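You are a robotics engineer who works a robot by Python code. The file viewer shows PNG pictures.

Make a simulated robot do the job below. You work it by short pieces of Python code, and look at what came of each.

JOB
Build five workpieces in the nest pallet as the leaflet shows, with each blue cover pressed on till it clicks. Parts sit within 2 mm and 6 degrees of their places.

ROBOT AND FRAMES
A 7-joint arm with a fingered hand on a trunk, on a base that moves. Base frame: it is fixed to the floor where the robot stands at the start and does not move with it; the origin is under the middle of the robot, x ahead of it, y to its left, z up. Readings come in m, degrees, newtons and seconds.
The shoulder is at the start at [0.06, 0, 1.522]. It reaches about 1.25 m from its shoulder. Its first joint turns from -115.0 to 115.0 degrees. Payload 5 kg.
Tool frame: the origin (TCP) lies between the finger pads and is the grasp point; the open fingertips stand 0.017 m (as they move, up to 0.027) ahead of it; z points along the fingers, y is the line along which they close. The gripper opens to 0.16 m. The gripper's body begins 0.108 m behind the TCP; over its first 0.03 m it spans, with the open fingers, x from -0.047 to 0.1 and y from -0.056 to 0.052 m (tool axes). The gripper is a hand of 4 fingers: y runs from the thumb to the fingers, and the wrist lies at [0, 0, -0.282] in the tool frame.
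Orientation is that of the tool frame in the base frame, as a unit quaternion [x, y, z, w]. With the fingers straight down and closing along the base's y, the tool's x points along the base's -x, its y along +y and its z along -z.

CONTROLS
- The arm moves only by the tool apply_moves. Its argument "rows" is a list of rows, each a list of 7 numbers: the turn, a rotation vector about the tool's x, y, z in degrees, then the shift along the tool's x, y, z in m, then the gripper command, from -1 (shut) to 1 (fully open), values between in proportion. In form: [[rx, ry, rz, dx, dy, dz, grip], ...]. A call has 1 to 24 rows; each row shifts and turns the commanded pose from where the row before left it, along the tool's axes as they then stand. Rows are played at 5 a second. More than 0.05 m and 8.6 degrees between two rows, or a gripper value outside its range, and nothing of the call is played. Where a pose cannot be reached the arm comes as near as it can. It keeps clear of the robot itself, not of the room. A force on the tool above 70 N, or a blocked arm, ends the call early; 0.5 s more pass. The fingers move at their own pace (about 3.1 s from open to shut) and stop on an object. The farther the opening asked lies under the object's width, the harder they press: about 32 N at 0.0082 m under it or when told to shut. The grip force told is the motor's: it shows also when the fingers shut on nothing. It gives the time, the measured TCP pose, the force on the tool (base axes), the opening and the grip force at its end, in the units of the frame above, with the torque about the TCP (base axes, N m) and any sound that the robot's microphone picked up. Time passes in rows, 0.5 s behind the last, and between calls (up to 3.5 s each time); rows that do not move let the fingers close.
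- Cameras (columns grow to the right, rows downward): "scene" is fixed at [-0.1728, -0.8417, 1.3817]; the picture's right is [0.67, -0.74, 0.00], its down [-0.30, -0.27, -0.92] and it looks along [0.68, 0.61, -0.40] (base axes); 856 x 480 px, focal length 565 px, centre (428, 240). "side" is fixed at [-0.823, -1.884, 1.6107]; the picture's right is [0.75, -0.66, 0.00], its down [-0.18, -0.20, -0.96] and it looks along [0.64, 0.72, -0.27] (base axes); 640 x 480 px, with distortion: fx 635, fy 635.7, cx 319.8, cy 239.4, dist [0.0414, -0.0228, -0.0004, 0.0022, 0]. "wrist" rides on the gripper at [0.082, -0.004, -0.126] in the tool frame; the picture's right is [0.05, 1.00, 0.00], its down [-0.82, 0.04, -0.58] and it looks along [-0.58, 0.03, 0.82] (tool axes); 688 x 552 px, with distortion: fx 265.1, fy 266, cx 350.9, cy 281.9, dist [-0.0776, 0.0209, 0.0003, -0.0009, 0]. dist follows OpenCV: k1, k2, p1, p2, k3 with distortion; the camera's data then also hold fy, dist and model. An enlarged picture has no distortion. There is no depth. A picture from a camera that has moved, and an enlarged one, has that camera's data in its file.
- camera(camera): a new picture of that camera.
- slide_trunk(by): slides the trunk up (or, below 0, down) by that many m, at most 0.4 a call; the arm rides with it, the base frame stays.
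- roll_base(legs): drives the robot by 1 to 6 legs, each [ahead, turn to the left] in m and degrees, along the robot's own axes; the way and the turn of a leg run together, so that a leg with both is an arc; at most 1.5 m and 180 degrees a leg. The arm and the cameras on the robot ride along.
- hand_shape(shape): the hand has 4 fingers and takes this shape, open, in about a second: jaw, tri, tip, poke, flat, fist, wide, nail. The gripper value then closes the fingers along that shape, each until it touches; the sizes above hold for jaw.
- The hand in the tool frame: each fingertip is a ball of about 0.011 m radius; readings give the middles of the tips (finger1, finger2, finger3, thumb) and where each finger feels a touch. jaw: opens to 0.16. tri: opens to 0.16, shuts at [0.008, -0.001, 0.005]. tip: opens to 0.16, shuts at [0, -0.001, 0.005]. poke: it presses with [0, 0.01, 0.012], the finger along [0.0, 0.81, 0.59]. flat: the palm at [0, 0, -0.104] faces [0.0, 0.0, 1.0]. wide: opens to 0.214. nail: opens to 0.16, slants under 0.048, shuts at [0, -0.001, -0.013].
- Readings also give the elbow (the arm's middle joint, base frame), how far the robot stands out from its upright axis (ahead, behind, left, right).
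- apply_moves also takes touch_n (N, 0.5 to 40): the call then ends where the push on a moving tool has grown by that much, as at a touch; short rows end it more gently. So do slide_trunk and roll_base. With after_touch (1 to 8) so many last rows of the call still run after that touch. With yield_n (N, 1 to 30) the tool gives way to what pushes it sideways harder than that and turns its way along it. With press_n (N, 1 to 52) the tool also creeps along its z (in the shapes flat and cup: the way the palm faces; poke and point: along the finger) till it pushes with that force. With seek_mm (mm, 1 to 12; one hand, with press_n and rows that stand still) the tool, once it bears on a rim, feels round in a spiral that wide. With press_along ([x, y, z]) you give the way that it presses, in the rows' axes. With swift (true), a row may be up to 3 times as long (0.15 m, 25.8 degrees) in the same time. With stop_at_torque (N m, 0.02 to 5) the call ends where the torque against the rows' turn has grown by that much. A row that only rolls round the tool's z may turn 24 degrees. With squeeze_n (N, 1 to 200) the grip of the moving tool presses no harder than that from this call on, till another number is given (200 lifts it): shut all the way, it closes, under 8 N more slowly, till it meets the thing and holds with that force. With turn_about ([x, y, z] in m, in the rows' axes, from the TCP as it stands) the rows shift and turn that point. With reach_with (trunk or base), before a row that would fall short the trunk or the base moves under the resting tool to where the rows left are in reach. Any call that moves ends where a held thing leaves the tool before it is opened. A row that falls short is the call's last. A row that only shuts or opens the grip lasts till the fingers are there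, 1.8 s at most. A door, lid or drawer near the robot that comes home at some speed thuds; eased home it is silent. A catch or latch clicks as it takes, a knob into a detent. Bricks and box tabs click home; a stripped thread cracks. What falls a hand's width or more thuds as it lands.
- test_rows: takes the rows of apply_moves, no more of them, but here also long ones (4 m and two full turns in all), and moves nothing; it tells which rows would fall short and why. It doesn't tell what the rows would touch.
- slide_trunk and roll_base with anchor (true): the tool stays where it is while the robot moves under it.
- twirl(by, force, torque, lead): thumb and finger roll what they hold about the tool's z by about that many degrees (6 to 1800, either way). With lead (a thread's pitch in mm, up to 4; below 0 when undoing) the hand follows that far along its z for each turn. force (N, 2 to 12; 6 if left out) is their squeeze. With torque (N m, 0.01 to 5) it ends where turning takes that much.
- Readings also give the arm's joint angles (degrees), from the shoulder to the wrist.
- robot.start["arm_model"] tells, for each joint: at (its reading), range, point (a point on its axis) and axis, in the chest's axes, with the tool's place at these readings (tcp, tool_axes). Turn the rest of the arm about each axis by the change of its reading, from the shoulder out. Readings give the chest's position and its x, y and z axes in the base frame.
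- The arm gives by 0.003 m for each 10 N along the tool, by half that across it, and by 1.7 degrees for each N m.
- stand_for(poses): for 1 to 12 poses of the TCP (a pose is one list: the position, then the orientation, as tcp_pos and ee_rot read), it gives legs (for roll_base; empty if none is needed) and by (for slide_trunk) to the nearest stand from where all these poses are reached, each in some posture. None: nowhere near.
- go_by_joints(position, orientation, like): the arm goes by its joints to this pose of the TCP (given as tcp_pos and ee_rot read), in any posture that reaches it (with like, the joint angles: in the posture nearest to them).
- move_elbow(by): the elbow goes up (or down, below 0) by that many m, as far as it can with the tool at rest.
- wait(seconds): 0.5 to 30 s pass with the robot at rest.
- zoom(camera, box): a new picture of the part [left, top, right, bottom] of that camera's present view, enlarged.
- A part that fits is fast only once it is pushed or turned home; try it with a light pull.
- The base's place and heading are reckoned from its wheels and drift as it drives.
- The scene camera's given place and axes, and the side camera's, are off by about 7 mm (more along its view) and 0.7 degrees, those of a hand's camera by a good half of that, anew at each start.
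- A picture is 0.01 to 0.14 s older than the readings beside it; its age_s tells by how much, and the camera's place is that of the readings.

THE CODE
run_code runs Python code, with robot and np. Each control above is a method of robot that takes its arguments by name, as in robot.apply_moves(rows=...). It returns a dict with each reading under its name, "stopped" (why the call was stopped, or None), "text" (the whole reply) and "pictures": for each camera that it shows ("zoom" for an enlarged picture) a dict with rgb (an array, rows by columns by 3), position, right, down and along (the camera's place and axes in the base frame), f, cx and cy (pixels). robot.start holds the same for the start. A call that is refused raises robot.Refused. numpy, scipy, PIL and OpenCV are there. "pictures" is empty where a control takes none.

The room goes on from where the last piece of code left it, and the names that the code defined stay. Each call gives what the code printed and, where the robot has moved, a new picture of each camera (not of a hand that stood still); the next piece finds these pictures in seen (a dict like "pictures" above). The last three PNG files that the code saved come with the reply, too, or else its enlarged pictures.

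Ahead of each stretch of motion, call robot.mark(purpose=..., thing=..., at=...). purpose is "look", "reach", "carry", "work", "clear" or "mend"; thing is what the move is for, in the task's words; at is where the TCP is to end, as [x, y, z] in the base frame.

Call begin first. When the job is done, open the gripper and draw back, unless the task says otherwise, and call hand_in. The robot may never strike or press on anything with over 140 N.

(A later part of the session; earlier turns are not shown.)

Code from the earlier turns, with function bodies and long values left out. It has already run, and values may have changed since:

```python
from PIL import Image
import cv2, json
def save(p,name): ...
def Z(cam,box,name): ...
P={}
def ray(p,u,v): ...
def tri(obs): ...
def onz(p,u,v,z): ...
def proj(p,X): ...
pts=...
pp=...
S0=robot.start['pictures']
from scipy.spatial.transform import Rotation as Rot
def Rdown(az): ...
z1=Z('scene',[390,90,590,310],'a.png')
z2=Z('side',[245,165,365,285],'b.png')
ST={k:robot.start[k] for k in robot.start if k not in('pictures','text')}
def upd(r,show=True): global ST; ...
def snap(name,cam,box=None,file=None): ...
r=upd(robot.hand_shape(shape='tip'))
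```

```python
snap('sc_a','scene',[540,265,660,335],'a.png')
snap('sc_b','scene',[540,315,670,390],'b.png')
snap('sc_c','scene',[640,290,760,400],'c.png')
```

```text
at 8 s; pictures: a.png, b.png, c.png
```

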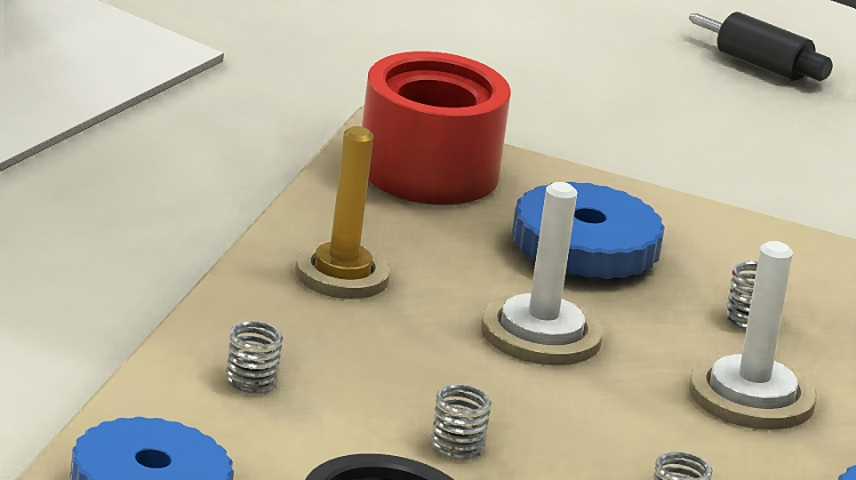

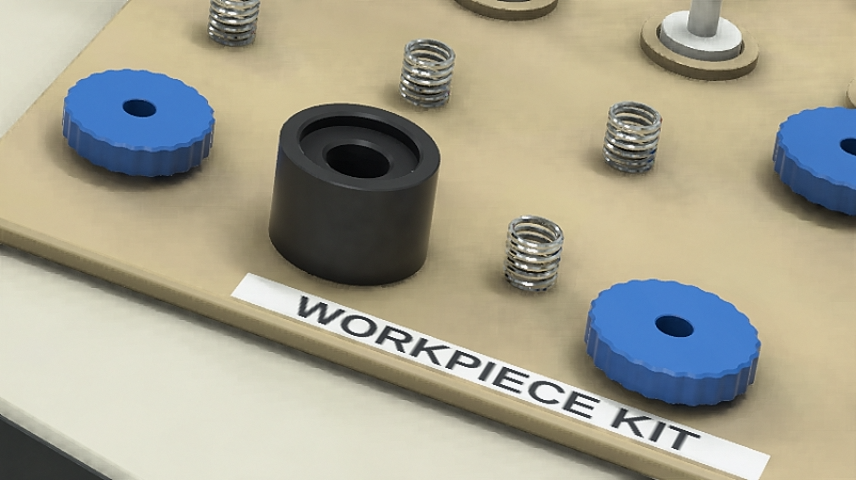

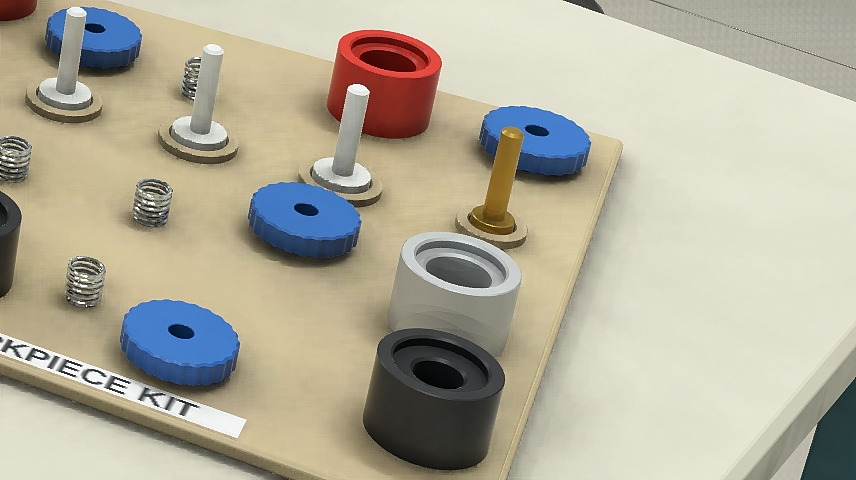

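```python
from scipy.optimize import least_squares
from scipy.ndimage import map_coordinates, gaussian_filter
def camR(p):
    M=np.c_[p['right'],p['down'],p['along']].astype(float)
    U,_,Vt=np.linalg.svd(M);return U@Vt
CAL={'wrist':np.zeros(6),'scene':np.zeros(6),'side':np.zeros(6)}
def cpose(p,cal=None):
    c=(cal or CAL)[p['cam']];R=camR(p)
    return np.array(p['position'],float)+R@c[:3], R@Rot.from_rotvec(c[3:]).as_matrix()
def pj(p,X,pose=None):
    o,R=pose or cpose(p);d=(np.asarray(X,float)-o)@R
    x=d[...,0]/d[...,2];y=d[...,1]/d[...,2]
    if p.get('dist') is not None:
        k1,k2,p1,p2,k3=p['dist'];r2=x*x+y*y;s=1+k1*r2+k2*r2*r2+k3*r2**3
        x,y=x*s+2*p1*x*y+p2*(r2+2*x*x),y*s+p1*(r2+2*y*y)+2*p2*x*y
    return np.stack([p['cx']+p['f']*x,p['cy']+p.get('fy',p['f'])*y],-1)
def rays(p,uv,pose=None):
    o,R=pose or cpose(p);uv=np.atleast_2d(np.asarray(uv,float))
    if p.get('dist') is not None:
        K=np.array([[p['f'],0,p['cx']],[0,p.get('fy',p['f']),p['cy']],[0,0,1]])
        xy=cv2.undistortPointsIter(uv[:,None,:],K,np.array(p['dist'],float),None,None,(3,100,1e-9))[:,0]
    else: xy=(uv-[p['cx'],p['cy']])/p['f']
    d=np.c_[xy,np.ones(len(xy))]@R.T
    return o,d/np.linalg.norm(d,axis=1)[:,None]
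def atz(p,uv,z,pose=None):
    o,d=rays(p,uv,pose);return (o+d*((z-o[2])/d[:,2])[:,None]).squeeze()
def circ(X,r,a): return np.asarray(X)+r*np.c_[np.cos(a),np.sin(a),0*a]
def blur(p):
    if 'g' not in p: p['g']=gaussian_filter(np.sqrt(p['rgb'].astype(np.float32)+8)*16,(0.9,0.9,0))
    return p['g']
def edge_along(p,uv,nrm,w,minv=3):
    g=blur(p);t=np.arange(-w-1,w+1.01,0.25)
    pts=uv[:,None,:]+t[None,:,None]*nrm[:,None,:]
    H,W=g.shape[:2]
    ok=(pts[...,0].min(1)>1)&(pts[...,0].max(1)<W-2)&(pts[...,1].min(1)>1)&(pts[...,1].max(1)<H-2)
    pr=np.stack([map_coordinates(g[...,c],[pts[...,1]-0.5,pts[...,0]-0.5],order=1,mode='nearest') for c in range(3)],-1)
    d=np.linalg.norm(pr[:,8:]-pr[:,:-8],axis=-1)/2;tt=t[4:-4]
    i=np.argmax(d*(1-0.3*(tt/w)**2),1);v=d[np.arange(len(i)),i]
    ok&=(v>minv)&(i>0)&(i<len(tt)-1)
    ts=np.zeros(len(i))
    for k in np.where(ok)[0]:
        lo=max(0,i[k]-5);hi=min(len(tt),i[k]+6);ww=np.clip(d[k,lo:hi]-0.6*v[k],0,None);ts[k]=(ww*tt[lo:hi]).sum()/ww.sum()
    return uv+ts[:,None]*nrm,ok
def circ_edges(p,X,r,w,arc=(0,360),n=72,minv=3):
    a=np.radians(np.linspace(arc[0],arc[1],n,endpoint=False))
    uv=pj(p,circ(X,r,a));tg=pj(p,circ(X,r,a+1e-3))-uv;nr=np.c_[tg[:,1],-tg[:,0]];nr/=np.linalg.norm(nr,axis=1)[:,None]
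    e,ok=edge_along(p,uv,nr,w,minv);return e[ok]
def circ_res(p,e,X,r,pose=None):
    pose=pose or cpose(p)
    Q=np.atleast_2d(atz(p,e,X[2],pose));a=np.arctan2(Q[:,1]-X[1],Q[:,0]-X[0])
    uv=pj(p,circ(X,r,a),pose);tg=pj(p,circ(X,r,a+1e-3),pose)-uv;nr=np.c_[tg[:,1],-tg[:,0]];nr/=np.linalg.norm(nr,axis=1)[:,None]
    s=np.sign(((pj(p,circ(X,r*1.01,a),pose)-uv)*nr).sum(1))
    return ((e-uv)*nr).sum(1)*s
def fit_circ(p,X,rs,ws=(6,4,2.5,2),free='xyz',minv=3):
    X=np.array(X,float);rs=list(rs)
    for w in ws:
        E=[circ_edges(p,X,r,w,minv=minv) for r in rs]
        def un(v):
            return (v[:3] if free=='xyz' else np.r_[v[:2],X[2]]),(v[2:] if free=='xyr' else rs)
        def f(v):
            Y,rr=un(v);return np.concatenate([circ_res(p,e,Y,r) for e,r in zip(E,rr) if len(e)])
        v0={'xyz':X,'xy':X[:2],'xyr':np.r_[X[:2],rs]}[free]
        s=least_squares(f,v0,loss='cauchy',f_scale=max(0.5,w/5),x_scale=1e-3)
        X,rs=un(s.x);X=np.array(X)
    E=[e[np.abs(circ_res(p,e,X,r))<1.2] if len(e) else e for e,r in zip(E,rs)]
    return X,np.array(rs),E,float(np.median(np.abs(s.fun)))
def overlay(p,circs=(),pts=(),file='a.png',sc=1):
    im=cv2.resize(p['rgb'],None,fx=sc,fy=sc,interpolation=cv2.INTER_CUBIC).copy()
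    for X,r in circs:
        for u in pj(p,circ(X,r,np.linspace(0,2*np.pi,48,endpoint=False))):
            if abs(u).max()<5000: cv2.circle(im,(int((u[0]*sc-0.5)*8),int((u[1]*sc-0.5)*8)),6,(0,255,0),-1,cv2.LINE_AA,3)
    for u in pts: cv2.circle(im,(int((u[0]*sc-0.5)*8),int((u[1]*sc-0.5)*8)),6,(255,0,255),-1,cv2.LINE_AA,3)
    if file: Image.fromarray(im).save(file)
    return im
init={'wr_kit1':{'blk1':(456,170),'blk2':(94,194),'sil':(148,304),'red1':(601,480),'red2':(310,488)},
'wr_kit':{'blk1':(444,198),'blk2':(114,215),'sil':(161,303),'red1':(581,443),'red2':(308,451)},
'sc_kit':{'blk1':(298,233),'blk2':(604,334),'sil':(618,268),'red1':(318,62),'red2':(571,134)},
'sd_kit':{'blk1':(178,241),'blk2':(386,303),'sil':(436,270),'red1':(289,138),'red2':(484,193)}}
for pn,d in init.items():
    p=P[pn];cs=[]
    for k,uv in d.items():
        X,rs,E,m=fit_circ(p,atz(p,uv,0.85),[0.02,0.015],ws=(3,3,2,2),free='xyr')
        print(pn,k,X,rs*1000,[len(e) for e in E],round(m,2));cs+=[(X,r) for r in rs]
    if pn!='wr_kit': overlay(p,cs,file=pn+'.png',sc=1.5)
```

```text
wr_kit1 blk1 [ 0.589  -0.5091  0.85  ] [17.9857 15.4297] [47, 48] 0.38
wr_kit1 blk2 [ 0.6129 -0.6817  0.85  ] [20.8218 16.3856] [62, 54] 0.31
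wr_kit1 sil [ 0.6818 -0.6667  0.85  ] [20.667  15.5479] [72, 46] 0.35
wr_kit1 red1 [ 0.8067 -0.4158  0.85  ] [20.6111 15.3309] [69, 65] 0.15
wr_kit1 red2 [ 0.8241 -0.5912  0.85  ] [20.7136 15.3761] [69, 61] 0.18
wr_kit blk1 [ 0.5964 -0.5096  0.85  ] [20.5928 15.7689] [68, 52] 0.43
wr_kit blk2 [ 0.6181 -0.6817  0.85  ] [20.7954 15.9458] [67, 61] 0.38
wr_kit sil [ 0.6869 -0.6667  0.85  ] [20.6493 15.4845] [72, 56] 0.4
wr_kit red1 [ 0.8112 -0.4162  0.85  ] [20.5756 15.1487] [68, 70] 0.19
wr_kit red2 [ 0.8289 -0.5913  0.85  ] [20.652  15.1942] [69, 72] 0.21
sc_kit blk1 [ 0.608  -0.5127  0.85  ] [20.3415 15.1342] [67, 67] 0.33
sc_kit blk2 [ 0.6298 -0.6805  0.85  ] [20.4402 15.2231] [68, 63] 0.36
sc_kit sil [ 0.6975 -0.6656  0.85  ] [20.1848 15.2943] [71, 72] 0.34
sc_kit red1 [ 0.8209 -0.4205  0.85  ] [20.447  15.1782] [69, 72] 0.2
sc_kit red2 [ 0.8386 -0.5915  0.85  ] [20.4424 15.2282] [69, 72] 0.22
sd_kit blk1 [ 0.53   -0.5545  0.85  ] [19.1256 14.0783] [65, 72] 0.27
sd_kit blk2 [ 0.5538 -0.712   0.85  ] [19.1214 13.9673] [65, 72] 0.27
sd_kit sil [ 0.6161 -0.6985  0.85  ] [19.2457 14.2314] [72, 72] 0.26
sd_kit red1 [ 0.7242 -0.4713  0.85  ] [18.9381 13.9368] [68, 68] 0.2
sd_kit red2 [ 0.7442 -0.6309  0.85  ] [18.9982 13.9547] [69, 71] 0.2
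at 8 s; pictures: wr_kit1.png, sc_kit.png, sd_kit.png
```

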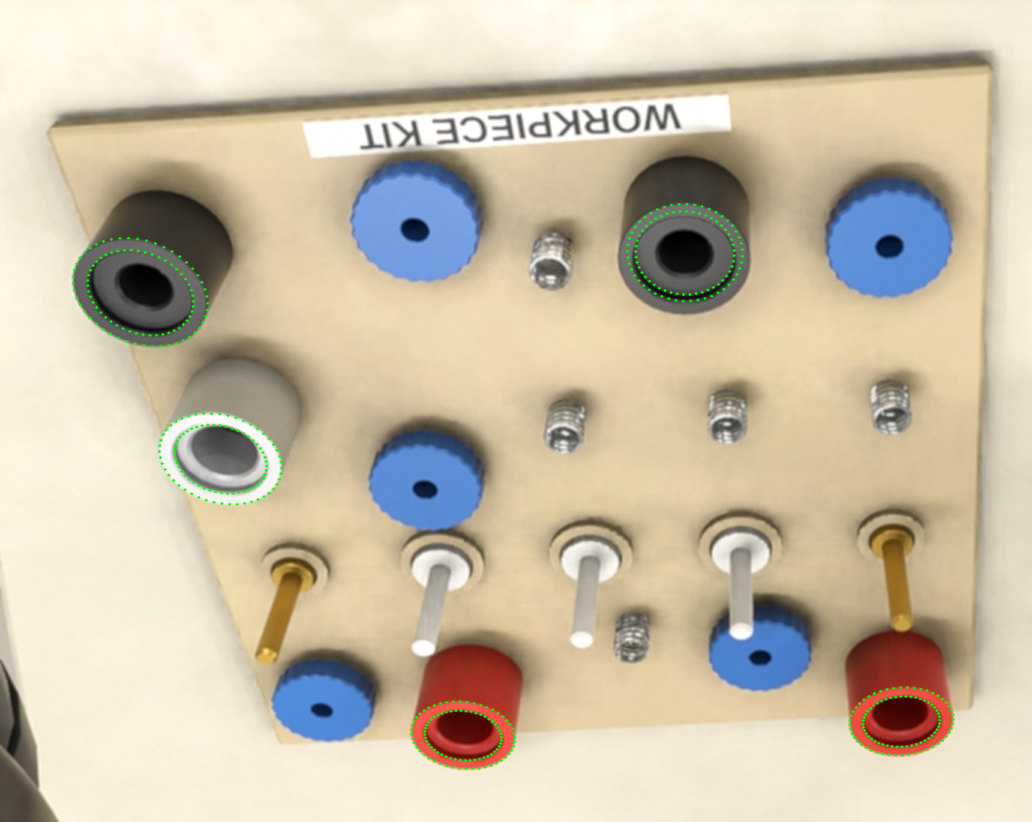

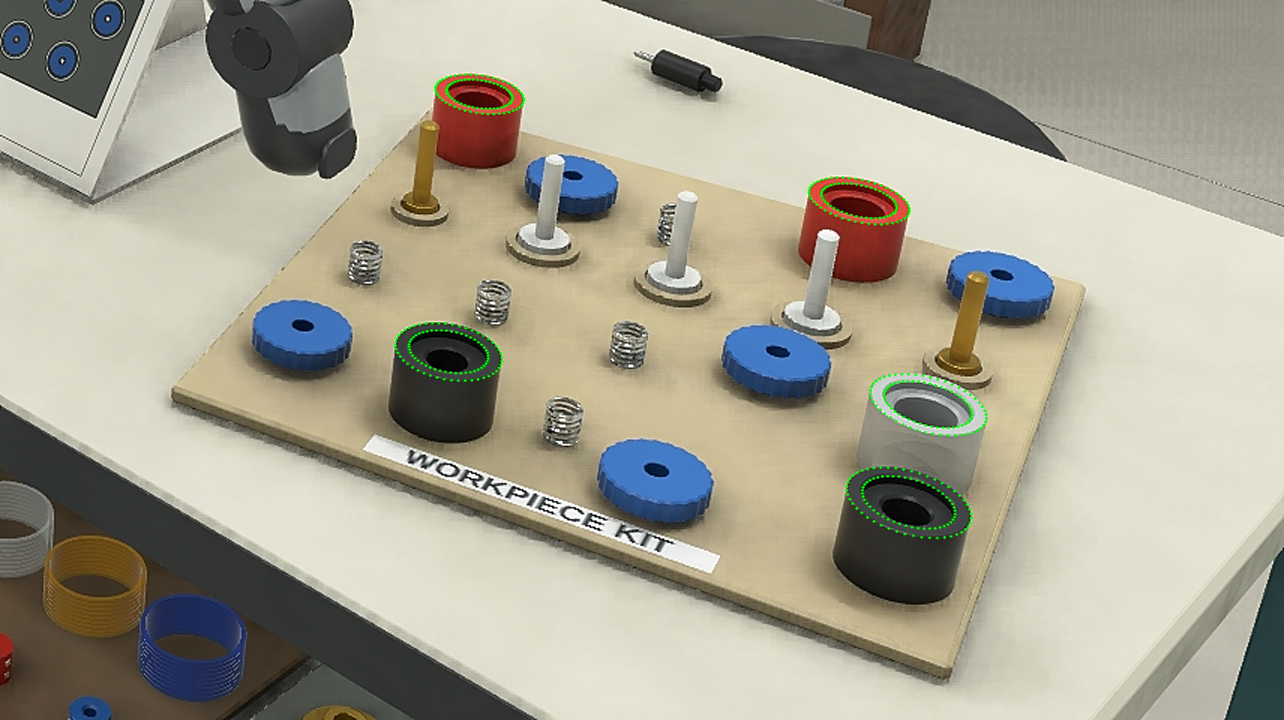

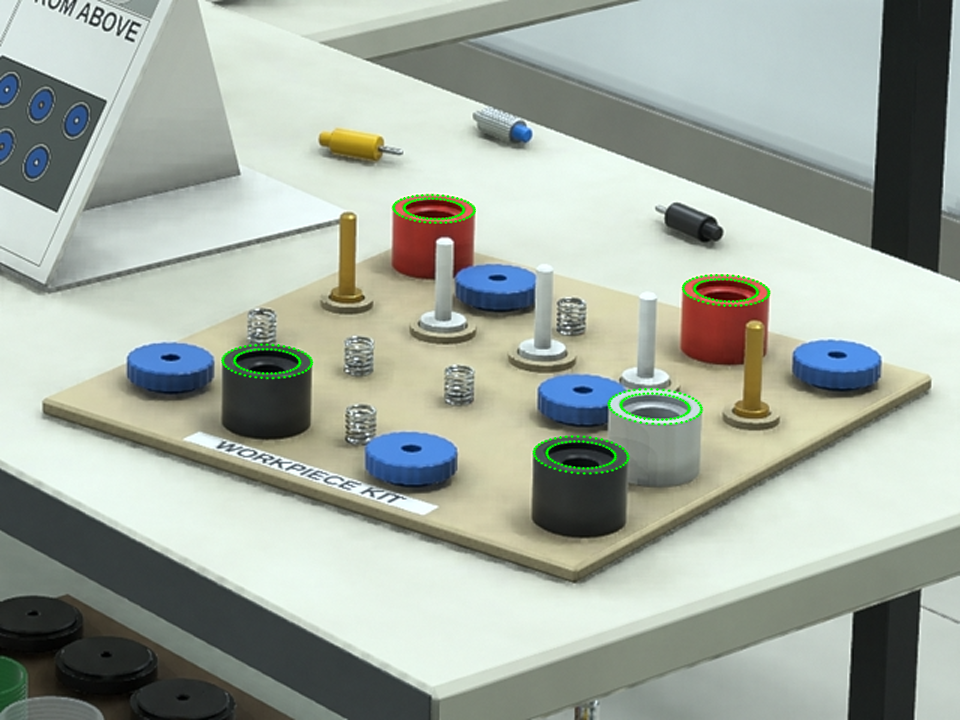

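```python
def curR(): return Rot.from_quat(ST['ee_rot'])
def curP(): return np.array(ST['tcp_pos'],float)
def curAz():
    x=curR().as_matrix()[:,0];a=np.degrees(np.arctan2(x[1],x[0]))
    return AZ+((a-AZ+180)%360-180)
AZ=180.;GRIP=1.0
def g_of(o): return float(np.clip(o/0.08-1,-1,1))
def rounded(W,rad):
    W=[np.array(w,float) for w in W];out=[W[0]]
    for i in range(1,len(W)-1):
        a,b,c=W[i-1],W[i],W[i+1];rr=rad[i-1] if hasattr(rad,'__len__') else rad
        la=np.linalg.norm(a-b);lc=np.linalg.norm(c-b)
        ra=min(rr,la*(0.5 if i>1 else 0.8));rc=min(rr,lc*(0.5 if i<len(W)-2 else 0.8))
        p0=b+(a-b)/la*ra;p2=b+(c-b)/lc*rc
        for t in np.linspace(0,1,15): out.append((1-t)**2*p0+2*t*(1-t)*b+t*t*p2)
    out.append(W[-1]);return np.array(out)
def plan(W,az=None,grip=None,n=None,rad=0.08,vmax=0.048,ramp=3,azspan=(0,1),gspan=(0,0.6),tilt=None,rotmax=8.3):
    p0=curP();R0=curR();a0=curAz();az=AZ if az is None else az
    C=rounded([p0]+list(W),rad);s=np.r_[0,np.cumsum(np.linalg.norm(np.diff(C,axis=0),axis=1))];L=s[-1]
    g1=GRIP if grip is None else grip
    E0=Rdown(a0).inv()*R0;E1=Rot.identity() if tilt is None else Rot.from_rotvec(np.radians(tilt))
    for N in ([n] if n else range(1,49)):
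        k=np.arange(N)+0.5;rp=min(ramp,N/2);v=np.minimum(1,np.minimum(k,N-k)/rp);u=np.cumsum(v)/v.sum()
        t=np.clip(((np.arange(N)+1)/N-azspan[0])/(azspan[1]-azspan[0]),0,1);w=0.5*t+0.5*(t*t*(3-2*t))
        if L*v.max()/v.sum()<=vmax and np.abs(np.diff(np.r_[0,w])).max()*abs(az-a0)<=rotmax: break
    out=[]
    for i in range(N):
        p=np.array([np.interp(u[i]*L,s,C[:,j]) for j in range(3)])
        R=Rdown(a0+(az-a0)*w[i])*E0*Rot.from_rotvec((E0.inv()*E1).as_rotvec()*u[i])
        tg=np.clip(((i+1)/N-gspan[0])/(gspan[1]-gspan[0]),0,1)
        out.append((p,R,GRIP+(g1-GRIP)*tg))
    return out,az
def torows(path):
    p=curP();R=curR();rows=[]
    for q,S,g in path:
        rows.append([float(x) for x in np.r_[np.degrees((R.inv()*S).as_rotvec()),R.inv().apply(q-p),g]]);p,R=q,S
    return rows
def run(pl,**kw):
    global AZ,GRIP,LAST
    path,az=pl;rows=torows(path)
    big=max(np.linalg.norm(r[3:6]) for r in rows)>0.05 or max(np.linalg.norm(r[:3]) for r in rows)>8.6
    if big: kw['swift']=True
    r=robot.apply_moves(rows=rows,**kw);upd(r,False);AZ=az;GRIP=rows[-1][6];LAST=r
    print(len(rows),'rows','swift' if big else '','stop:',r['stopped'],'t',r['time'],'tcp',curP(),'err mm',np.round((curP()-path[-1][0])*1000,1),'rot err',np.round(np.degrees((path[-1][1].inv()*curR()).as_rotvec()),2),'F',r['wrist_force'],'T',r['wrist_torque'],'open',r['opening'],r['grip_force'],'q',r['joint angles'])
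    extra=[l for l in r['text'].split('\n') if l.split(':')[0] not in ('time','tcp_pos','ee_rot','wrist_force','wrist_torque','opening','grip_force','shape','fingertips','joint angles','elbow','trunk travel left (down, up)','robot x, y, heading','stands out','chest position','chest axes')]
    if extra: print('   ',extra)
    return r
def test(pl):
    print(robot.test_rows(rows=torows(pl[0]))['text'])
tgt=[0.678,-0.667,0.915]
pl=plan([[0.66,-0.655,0.99],tgt],az=195,grip=g_of(0.060),gspan=(0,0.3));test(pl);print(len(pl[0]))
robot.mark(purpose='reach',thing='silver body',at=tgt)
r=run(pl);print(r['text'])
```

```text
every row is in reach
fingertips at the last pose, as now bent (base frame): [[0.619, -0.556, 0.928], [0.656, -0.58, 0.909], [0.677, -0.54, 0.928], [0.704, -0.757, 0.911]]
11
11 rows  stop: None t 10.4 tcp [ 0.6793 -0.6659  0.9149] err mm [ 1.3  1.1 -0.1] rot err [-0.36  0.07  0.07] F [-0.3, 0.1, 0.7] T [0.03, -0.05, -0.01] open 0.0588 0.0 q [67.9, 59.9, 25.2, 72.4, -27.1, 53.6, -142.5]
    ["joints allow a turn about the tool's z of: [360.0, -40.0]"]
time: 10.4
tcp_pos: [0.6793, -0.6659, 0.9149]
ee_rot: [-0.13, 0.992, 0.003, -0.001]
wrist_force: [-0.3, 0.1, 0.7]
wrist_torque: [0.03, -0.05, -0.01]
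opening: 0.0588
grip_force: 0.0
shape: tip
fingertips: [[0.0302, 0.1232, -0.0124], [-0.0008, 0.0378, 0.0058], [-0.0304, 0.1228, -0.0124], [-0.0002, -0.0423, 0.005]]
joint angles: [67.9, 59.9, 25.2, 72.4, -27.1, 53.6, -142.5]
elbow: [0.3789, -0.4123, 1.4415]
joints allow a turn about the tool's z of: [360.0, -40.0]
trunk travel left (down, up): [-0.577, 0.413]
robot x, y, heading: [0.1306, -0.0007, 0.1]
stands out: [0.615, 0.31, 0.35, 0.757]
chest position: [0.1318, -0.0009, 1.2244]
chest axes: [[1.0, 0.0009, 0.0], [-0.0009, 1.0, 0.0001], [0.0, -0.0001, 1.0]]
at 10 s; pictures: scene, wrist, side
```

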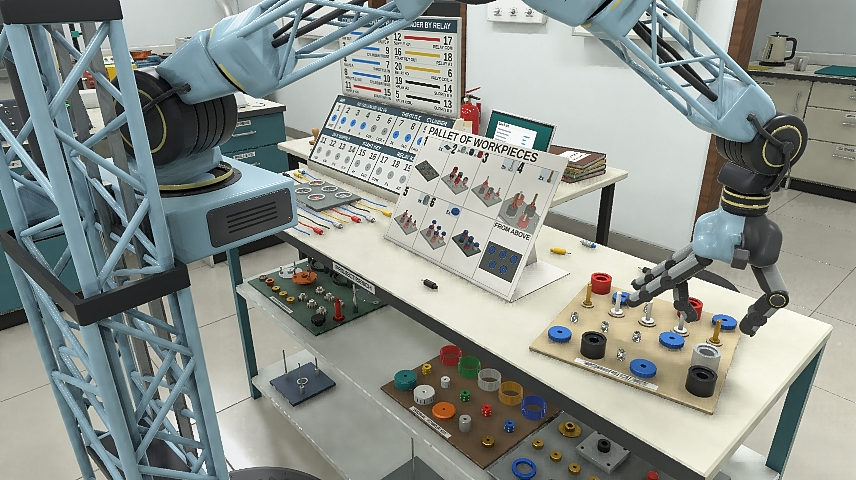

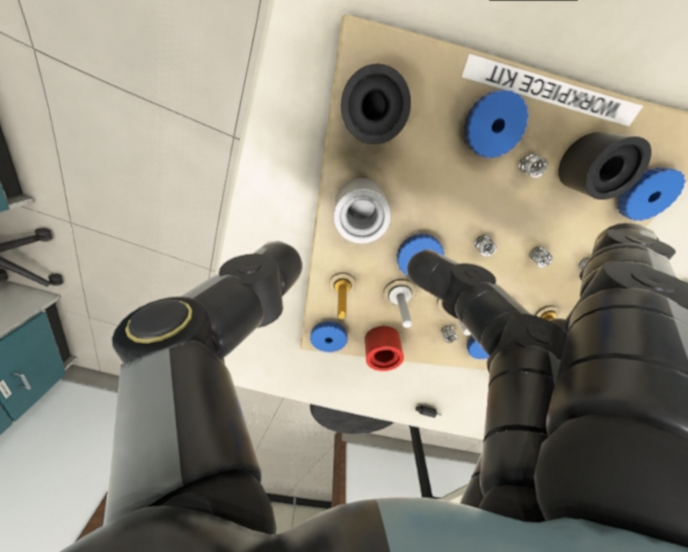

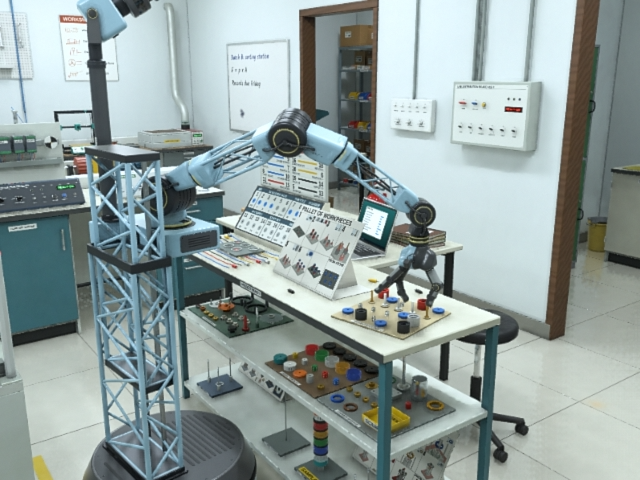

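```python
snap('w2a','wrist',[230,40,540,300],'a.png')
snap('w2b','wrist',[230,200,490,400],'b.png')
snap('w2c','wrist',[440,60,688,280])
snap('s2h','scene',[600,170,820,370],'c.png')
snap('d2h','side',[365,215,465,330])
print({k:v for k,v in P['w2a'].items() if k!='rgb'}); print({k:v for k,v in r['pictures']['wrist'].items() if k!='rgb'})
```

```text
{'position': array([ 0.6017, -0.6907,  1.0412]), 'right': array([-0.308 ,  0.9514,  0.003 ]), 'down': array([0.7774, 0.2498, 0.5774]), 'along': array([ 0.5486,  0.1801, -0.8164]), 'f': 521.3, 'cx': 269.6, 'cy': 511.0, 'age_s': 0.032, 'cam': 'wrist', 'tcp': array([ 0.6793, -0.6659,  0.9149]), 'rot': array([-0.13 ,  0.992,  0.003, -0.001]), 'base': [0.1306, -0.0007, 0.1], 'tips': array([[ 0.0302,  0.1232, -0.0124],
       [-0.0008,  0.0378,  0.0058],
       [-0.0304,  0.1228, -0.0124],
       [-0.0002, -0.0423,  0.005 ]])}
Traceback (most recent call last):
  File "code13", line 7, in <module>
    print({k:v for k,v in P['w2a'].items() if k!='rgb'}); print({k:v for k,v in r['pictures']['wrist'].items() if k!='rgb'})
                                                                                ~~~~~~~~~~~~~^^^^^^^^^
KeyError: 'wrist'
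at 10 s; pictures: a.png, b.png, c.png
```

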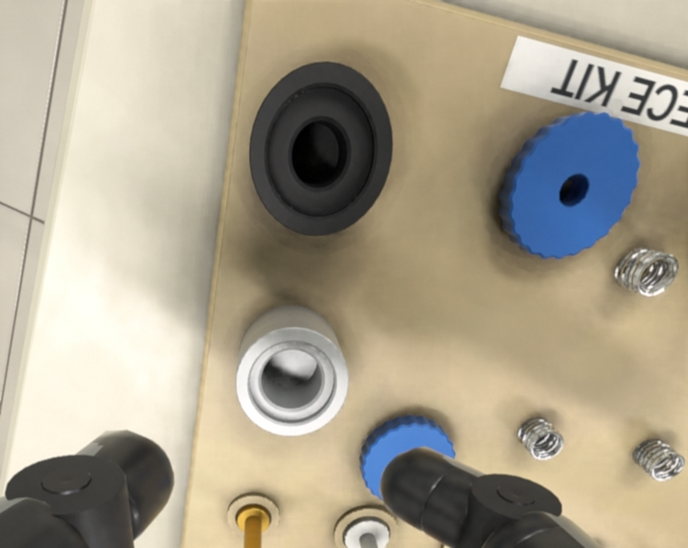

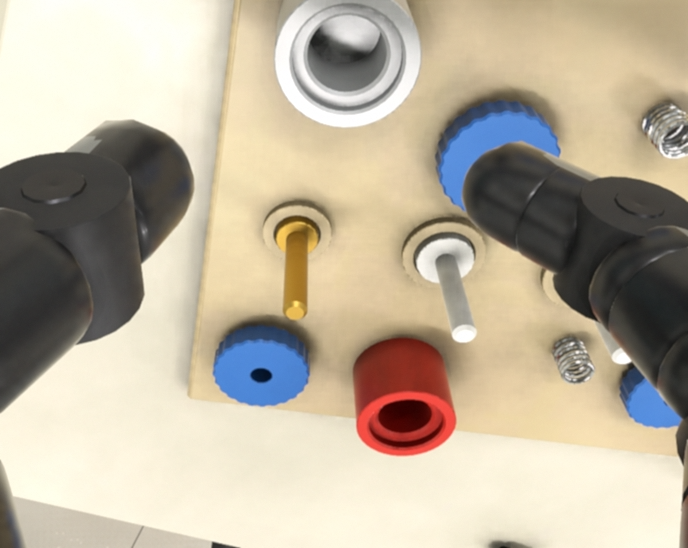

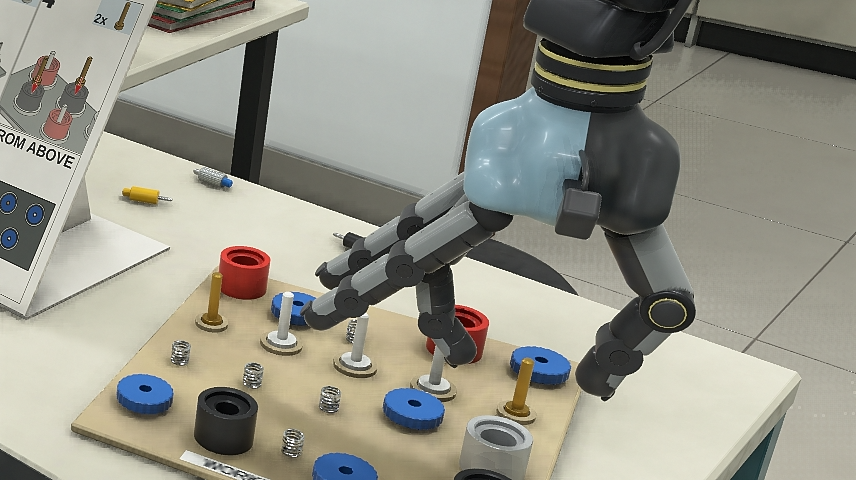

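```python
snap('l3','scene',[405,120,575,225],'a.png')
snap('l4','scene',[380,185,545,305],'b.png')
snap('l5','side',[272,190,372,302],'c.png')
```

```text
at 10 s; pictures: a.png, b.png, c.png
```

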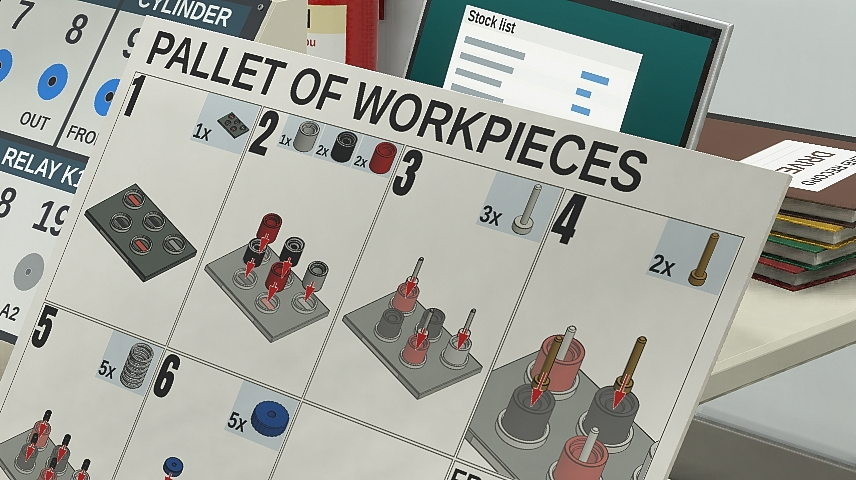

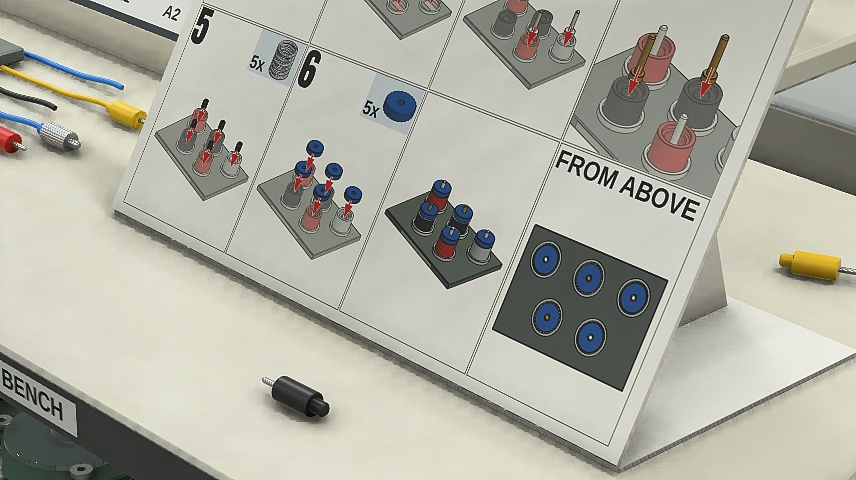

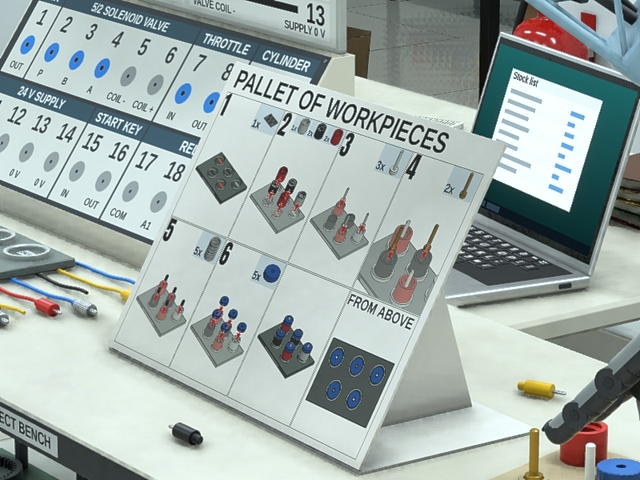

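```python
# rough positions from the wrist picture at pose 1
p=P['wr_kit1']
KIT={}
for k,uv in {'blk1':(456,170),'blk2':(94,194),'sil':(148,304),'red1':(601,480),'red2':(310,488)}.items(): KIT[k]=atz(p,uv,0.858)
for k,uv in {'cov1':(593,164),'cov2':(276,153),'cov3':(283,326),'cov4':(507,438),'cov5':(215,473)}.items(): KIT[k]=atz(p,uv,0.84)
for k,uv in {'br1':(601,415),'w1':(494,421),'w2':(388,427),'w3':(282,433),'br2':(178,438)}.items(): KIT[k]=atz(p,uv,0.873)
for k,uv in {'sp1':(594,280),'sp2':(485,285),'sp3':(376,292),'sp4':(367,182),'sp5':(421,433)}.items(): KIT[k]=atz(p,uv,0.844)
for k,v in KIT.items(): print(k,v)
def tool2base(p,v): return p['tcp']+Rot.from_quat(p['rot']).apply(v)
def sph_sil(p,X,r,a,pose=None):
    o,R=pose or cpose(p);d=X-o;L=np.linalg.norm(d);d/=L;e1=R[:,0]-d*(R[:,0]@d);e1/=np.linalg.norm(e1);e2=np.cross(d,e1)
    c=X-d*r*r/L;rr=r*np.sqrt(1-r*r/L/L)
    return pj(p,c+rr*(np.cos(a)[:,None]*e1+np.sin(a)[:,None]*e2),pose)
def tips_over(p,file,circs=(),sc=1.5):
    pts=np.concatenate([sph_sil(p,tool2base(p,t),0.011,np.linspace(0,2*np.pi,36,endpoint=False)) for t in p['tips']])
    overlay(p,circs,pts,file,sc)
cs=[(KIT[k],0.02) for k in KIT if k[:3] in('blk','sil','red','cov')]+[(KIT[k],0.004) for k in KIT if k[:2] in('br','w1','w2','w3','co')]
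tips_over(P['w2b'],'a.png',cs);tips_over(P['s2h'],'b.png',cs);tips_over(P['w2a'],'c.png',cs)
```

```text
blk1 [ 0.5843 -0.5093  0.858 ]
blk2 [ 0.6063 -0.6778  0.858 ]
sil [ 0.6729 -0.6627  0.858 ]
red1 [ 0.7959 -0.4178  0.858 ]
red2 [ 0.8117 -0.5886  0.858 ]
cov1 [ 0.5891 -0.444   0.84  ]
cov2 [ 0.5907 -0.5953  0.84  ]
cov3 [ 0.7007 -0.5998  0.84  ]
cov4 [ 0.7828 -0.4736  0.84  ]
cov5 [ 0.8229 -0.6497  0.84  ]
br1 [ 0.7256 -0.4273  0.873 ]
w1 [ 0.7331 -0.484   0.873 ]
w2 [ 0.7407 -0.5407  0.873 ]
w3 [ 0.7483 -0.598   0.873 ]
br2 [ 0.7551 -0.6546  0.873 ]
sp1 [ 0.6571 -0.4363  0.844 ]
sp2 [ 0.6633 -0.4923  0.844 ]
sp3 [ 0.6709 -0.5488  0.844 ]
sp4 [ 0.6024 -0.552   0.844 ]
sp5 [ 0.7766 -0.5243  0.844 ]
at 10 s; pictures: a.png, b.png, c.png
```

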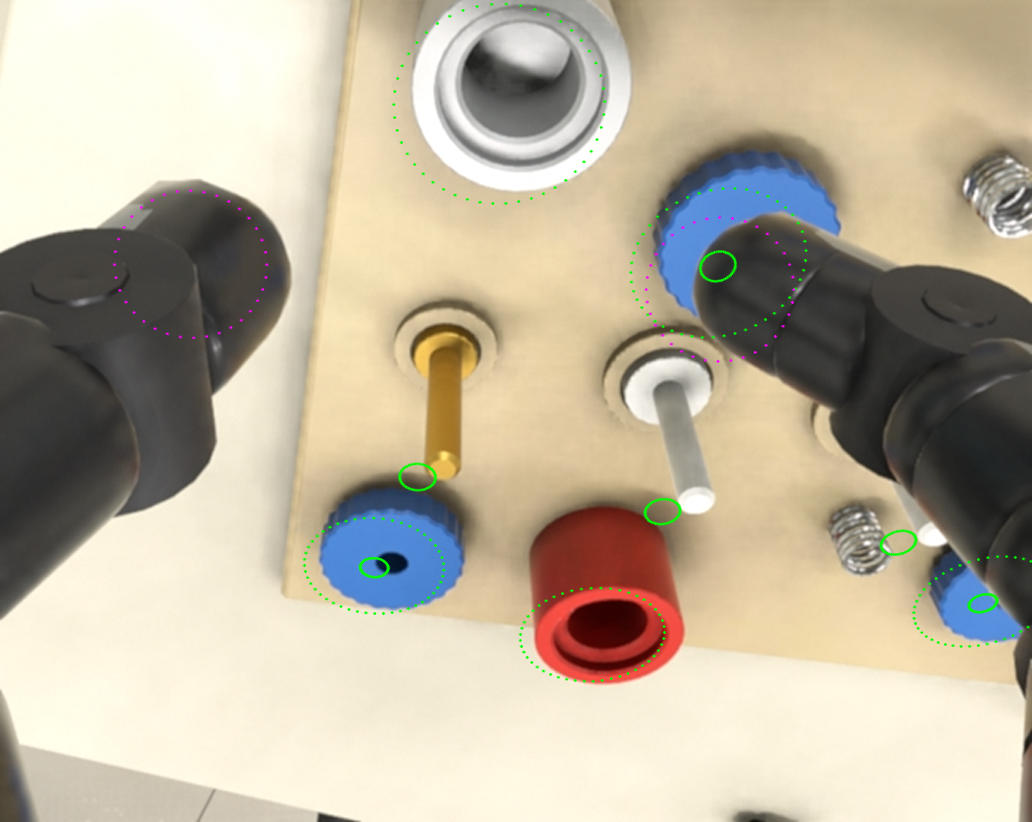

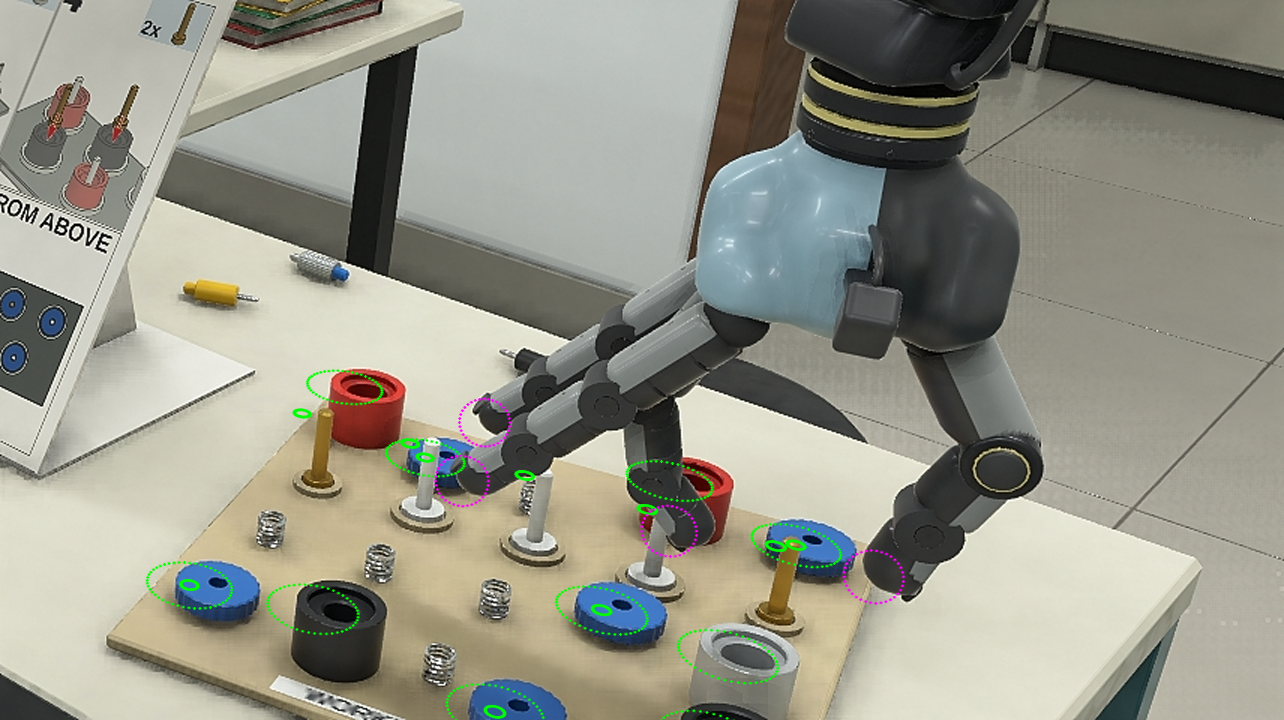

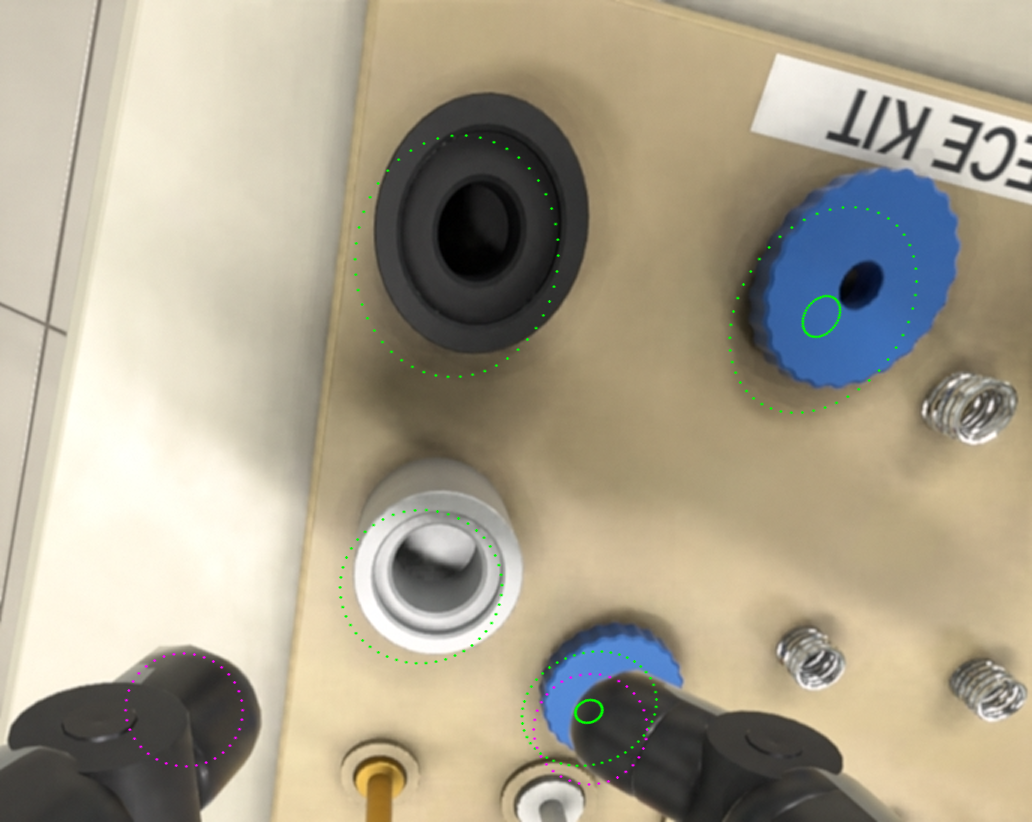

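```python
OBS=[]  # (pic, obj, ring, pts)
RING={'bo':[0.02,0.0],'bi':[0.015,0.0],'ch':[0.0046,-0.018],'no':[0.026,0.0],'ni':[0.0215,0.0]}
def add(pn,k,uv,z,rings,ws=(4,3,2,2),free='xyz',show=None):
    p=P[pn];X0=atz(p,uv,z) if len(uv)==2 else np.array(uv)
    X,rs,E,m=fit_circ(p,X0,[RING[g][0] for g in rings],ws=ws,free=free)
    print(pn,k,X,np.round(rs*1000,2),[len(e) for e in E],round(m,2))
    for g,e in zip(rings,E):
        OBS[:]=[o for o in OBS if o[:3]!=(pn,k,g)]
        if len(e)>12: OBS.append((pn,k,g,e))
    return X,rs
def showobs(pn,file,sc=1.5): return overlay(P[pn],(),np.concatenate([o[3] for o in OBS if o[0]==pn]),file,sc)
init['wr_kit1']['blk1']=(456,172)
init['w2a']={'blk2':(321,148),'sil':(292,381)};init['w2b']={'red2':(405,423)}
init['sc_a']={'red1':(438,84)};init['sc_b']={'blk1':(360,148)};init['sc_c']={'red2':(389,56),'sil':(461,265),'blk2':(441,364)}
for pn,d in init.items():
    for k,uv in d.items():
        z={'wr':0.862,'w2':0.866,'sc':0.856,'sd':0.815}[pn[:2]]
        add(pn,k,uv,z,['bo','bi'],ws=(3,3,2,2))
cov={'wr_kit1':{'cov1':(593,164),'cov2':(276,153),'cov3':(283,326),'cov4':(507,438),'cov5':(215,473)},
'wr_kit':{k:v[2] for k,v in pts.items() if k[:3]=='cov'},'sc_kit':{k:v[0] for k,v in pts.items() if k[:3]=='cov'},'sd_kit':{k:v[1] for k,v in pts.items() if k[:3]=='cov'},
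'w2a':{'cov2':(574,190)},'w2b':{'cov5':(261,375)},'sc_a':{'cov4':(590,216),'cov1':(153,458)},'sc_b':{'cov1':(139,108),'cov2':(673,326)},'sc_c':{'cov2':(181,331),'cov3':(307,210),'cov5':(537,131)}}
for pn,d in cov.items():
    for k,uv in d.items():
        z={'wr':0.862,'w2':0.866,'sc':0.856,'sd':0.815}[pn[:2]]-0.018
        add(pn,k,uv,z,['ch'],ws=(3,2,2),free='xyr')
for k,v in list(pp.items())[:5]:
    add('sc_pal','n_'+k,v[0],0.848,['no','ni'],free='xyr');add('sd_pal','n_'+k,v[1],0.808,['no','ni'],free='xyr')
showobs('sc_pal','a.png');showobs('sd_pal','b.png');showobs('wr_kit1','c.png');
```

```text
wr_kit1 blk1 [ 0.574  -0.5091  0.876 ] [20. 15.] [42, 72] 0.39
wr_kit1 blk2 [ 0.5956 -0.6705  0.8741] [20. 15.] [48, 65] 0.49
wr_kit1 sil [ 0.6706 -0.6615  0.8627] [20. 15.] [72, 47] 0.35
wr_kit1 red1 [ 0.7934 -0.4184  0.861 ] [20. 15.] [69, 67] 0.21
wr_kit1 red2 [ 0.8082 -0.5884  0.8627] [20. 15.] [69, 64] 0.25
wr_kit blk1 [ 0.5849 -0.5094  0.8615] [20. 15.] [68, 39] 0.32
wr_kit blk2 [ 0.6016 -0.6746  0.8656] [20. 15.] [66, 47] 0.36
wr_kit sil [ 0.6719 -0.6617  0.8622] [20. 15.] [72, 56] 0.4
wr_kit red1 [ 0.7957 -0.4186  0.86  ] [20. 15.] [68, 72] 0.28
wr_kit red2 [ 0.811  -0.5889  0.8611] [20. 15.] [68, 71] 0.32
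sc_kit blk1 [ 0.5964 -0.5176  0.8579] [20. 15.] [67, 66] 0.35
sc_kit blk2 [ 0.6131 -0.6839  0.861 ] [20. 15.] [68, 62] 0.36
sc_kit sil [ 0.6846 -0.6682  0.8579] [20. 15.] [72, 72] 0.29
sc_kit red1 [ 0.8029 -0.4282  0.8597] [20. 15.] [70, 72] 0.19
sc_kit red2 [ 0.8192 -0.5963  0.8602] [20. 15.] [69, 72] 0.21
sd_kit blk1 [ 0.601  -0.4846  0.8101] [20. 15.] [64, 71] 0.23
sd_kit blk2 [ 0.6255 -0.6509  0.8104] [20. 15.] [65, 71] 0.31
sd_kit sil [ 0.6785 -0.6471  0.817 ] [20. 15.] [72, 72] 0.27
sd_kit red1 [ 0.8215 -0.3825  0.8022] [20. 15.] [67, 67] 0.21
sd_kit red2 [ 0.8379 -0.5559  0.8045] [20. 15.] [68, 71] 0.24
w2a blk2 [ 0.5998 -0.6763  0.8682] [20. 15.] [35, 68] 0.47
w2a sil [ 0.6647 -0.662   0.8674] [20. 15.] [44, 54] 0.47
w2b red2 [ 0.8042 -0.5873  0.8635] [20. 15.] [70, 63] 0.31
sc_a red1 [ 0.8061 -0.4267  0.8579] [20. 15.] [60, 72] 0.35
sc_b blk1 [ 0.5966 -0.5175  0.8577] [20. 15.] [54, 60] 0.48
sc_c red2 [ 0.8191 -0.5963  0.8602] [20. 15.] [69, 72] 0.34
sc_c sil [ 0.686 -0.668  0.857] [20. 15.] [53, 68] 0.34
sc_c blk2 [ 0.6149 -0.6834  0.8598] [20. 15.] [58, 61] 0.45
wr_kit1 cov1 [ 0.5869 -0.4446  0.844 ] [4.19] [72] 0.07
wr_kit1 cov2 [ 0.5884 -0.5941  0.844 ] [4.22] [72] 0.09
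wr_kit1 cov3 [ 0.6974 -0.5986  0.844 ] [4.12] [72] 0.06
wr_kit1 cov4 [ 0.7788 -0.474   0.844 ] [4.04] [72] 0.03
wr_kit1 cov5 [ 0.8186 -0.6485  0.844 ] [4.02] [72] 0.08
wr_kit cov1 [ 0.5878 -0.4449  0.844 ] [4.07] [72] 0.06
wr_kit cov2 [ 0.5895 -0.5943  0.844 ] [4.14] [72] 0.08
wr_kit cov3 [ 0.6983 -0.5987  0.844 ] [4.09] [72] 0.08
wr_kit cov4 [ 0.7794 -0.4741  0.844 ] [3.83] [72] 0.06
wr_kit cov5 [ 0.8194 -0.6486  0.844 ] [3.97] [72] 0.07
sc_kit cov1 [ 0.603  -0.4519  0.838 ] [4.28] [72] 0.05
sc_kit cov2 [ 0.6048 -0.6003  0.838 ] [4.34] [72] 0.04
sc_kit cov3 [ 0.7147 -0.6044  0.838 ] [4.31] [72] 0.09
sc_kit cov4 [ 0.7967 -0.4801  0.838 ] [4.21] [72] 0.05
sc_kit cov5 [ 0.8374 -0.6535  0.838 ] [4.3] [72] 0.06
sd_kit cov1 [ 0.5939 -0.4291  0.797 ] [4.05] [72] 0.15
sd_kit cov2 [ 0.5991 -0.5763  0.797 ] [4.08] [72] 0.13
sd_kit cov3 [ 0.7068 -0.5814  0.797 ] [4.07] [72] 0.13
sd_kit cov4 [ 0.7837 -0.4597  0.797 ] [4.09] [72] 0.13
sd_kit cov5 [ 0.8272 -0.6311  0.797 ] [4.04] [72] 0.12
w2a cov2 [ 0.5837 -0.5945  0.848 ] [4.31] [72] 0.08
w2b cov5 [ 0.8109 -0.6472  0.848 ] [4.17] [72] 0.1
sc_a cov4 [ 0.7967 -0.4801  0.838 ] [4.32] [72] 0.09
sc_a cov1 [ 0.6029 -0.4519  0.838 ] [4.4] [72] 0.11
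sc_b cov1 [ 0.6029 -0.4519  0.838 ] [4.4] [72] 0.1
sc_b cov2 [ 0.6049 -0.6004  0.838 ] [4.43] [72] 0.06
sc_c cov2 [ 0.6049 -0.6003  0.838 ] [4.42] [72] 0.06
sc_c cov3 [ 0.7148 -0.6044  0.838 ] [4.4] [72] 0.06
sc_c cov5 [ 0.8374 -0.6534  0.838 ] [4.4] [72] 0.05
sc_pal n_redF [0.8219 0.5126 0.848 ] [24.19 19.39] [58, 64] 0.53
sd_pal n_redF [0.7803 0.5019 0.808 ] [24.06 18.9 ] [58, 49] 0.43
sc_pal n_blkF [0.8132 0.4396 0.848 ] [24.38 19.48] [68, 61] 0.6
sd_pal n_blkF [0.7736 0.4309 0.808 ] [24.27 18.49] [70, 54] 0.33
sc_pal n_sil [0.8043 0.3663 0.848 ] [24.38 19.6 ] [69, 53] 0.6
sd_pal n_sil [0.7667 0.3596 0.808 ] [24.35 19.08] [53, 31] 0.43
sc_pal n_blkN [0.7503 0.4829 0.848 ] [24.37 19.39] [70, 58] 0.61
sd_pal n_blkN [0.7117 0.476  0.808 ] [24.36 18.72] [72, 46] 0.25
sc_pal n_redN [0.7413 0.4097 0.848 ] [24.31 19.48] [64, 56] 0.61
sd_pal n_redN [0.7047 0.4047 0.808 ] [24.38 18.92] [72, 38] 0.26
at 10 s; pictures: a.png, b.png, c.png
```

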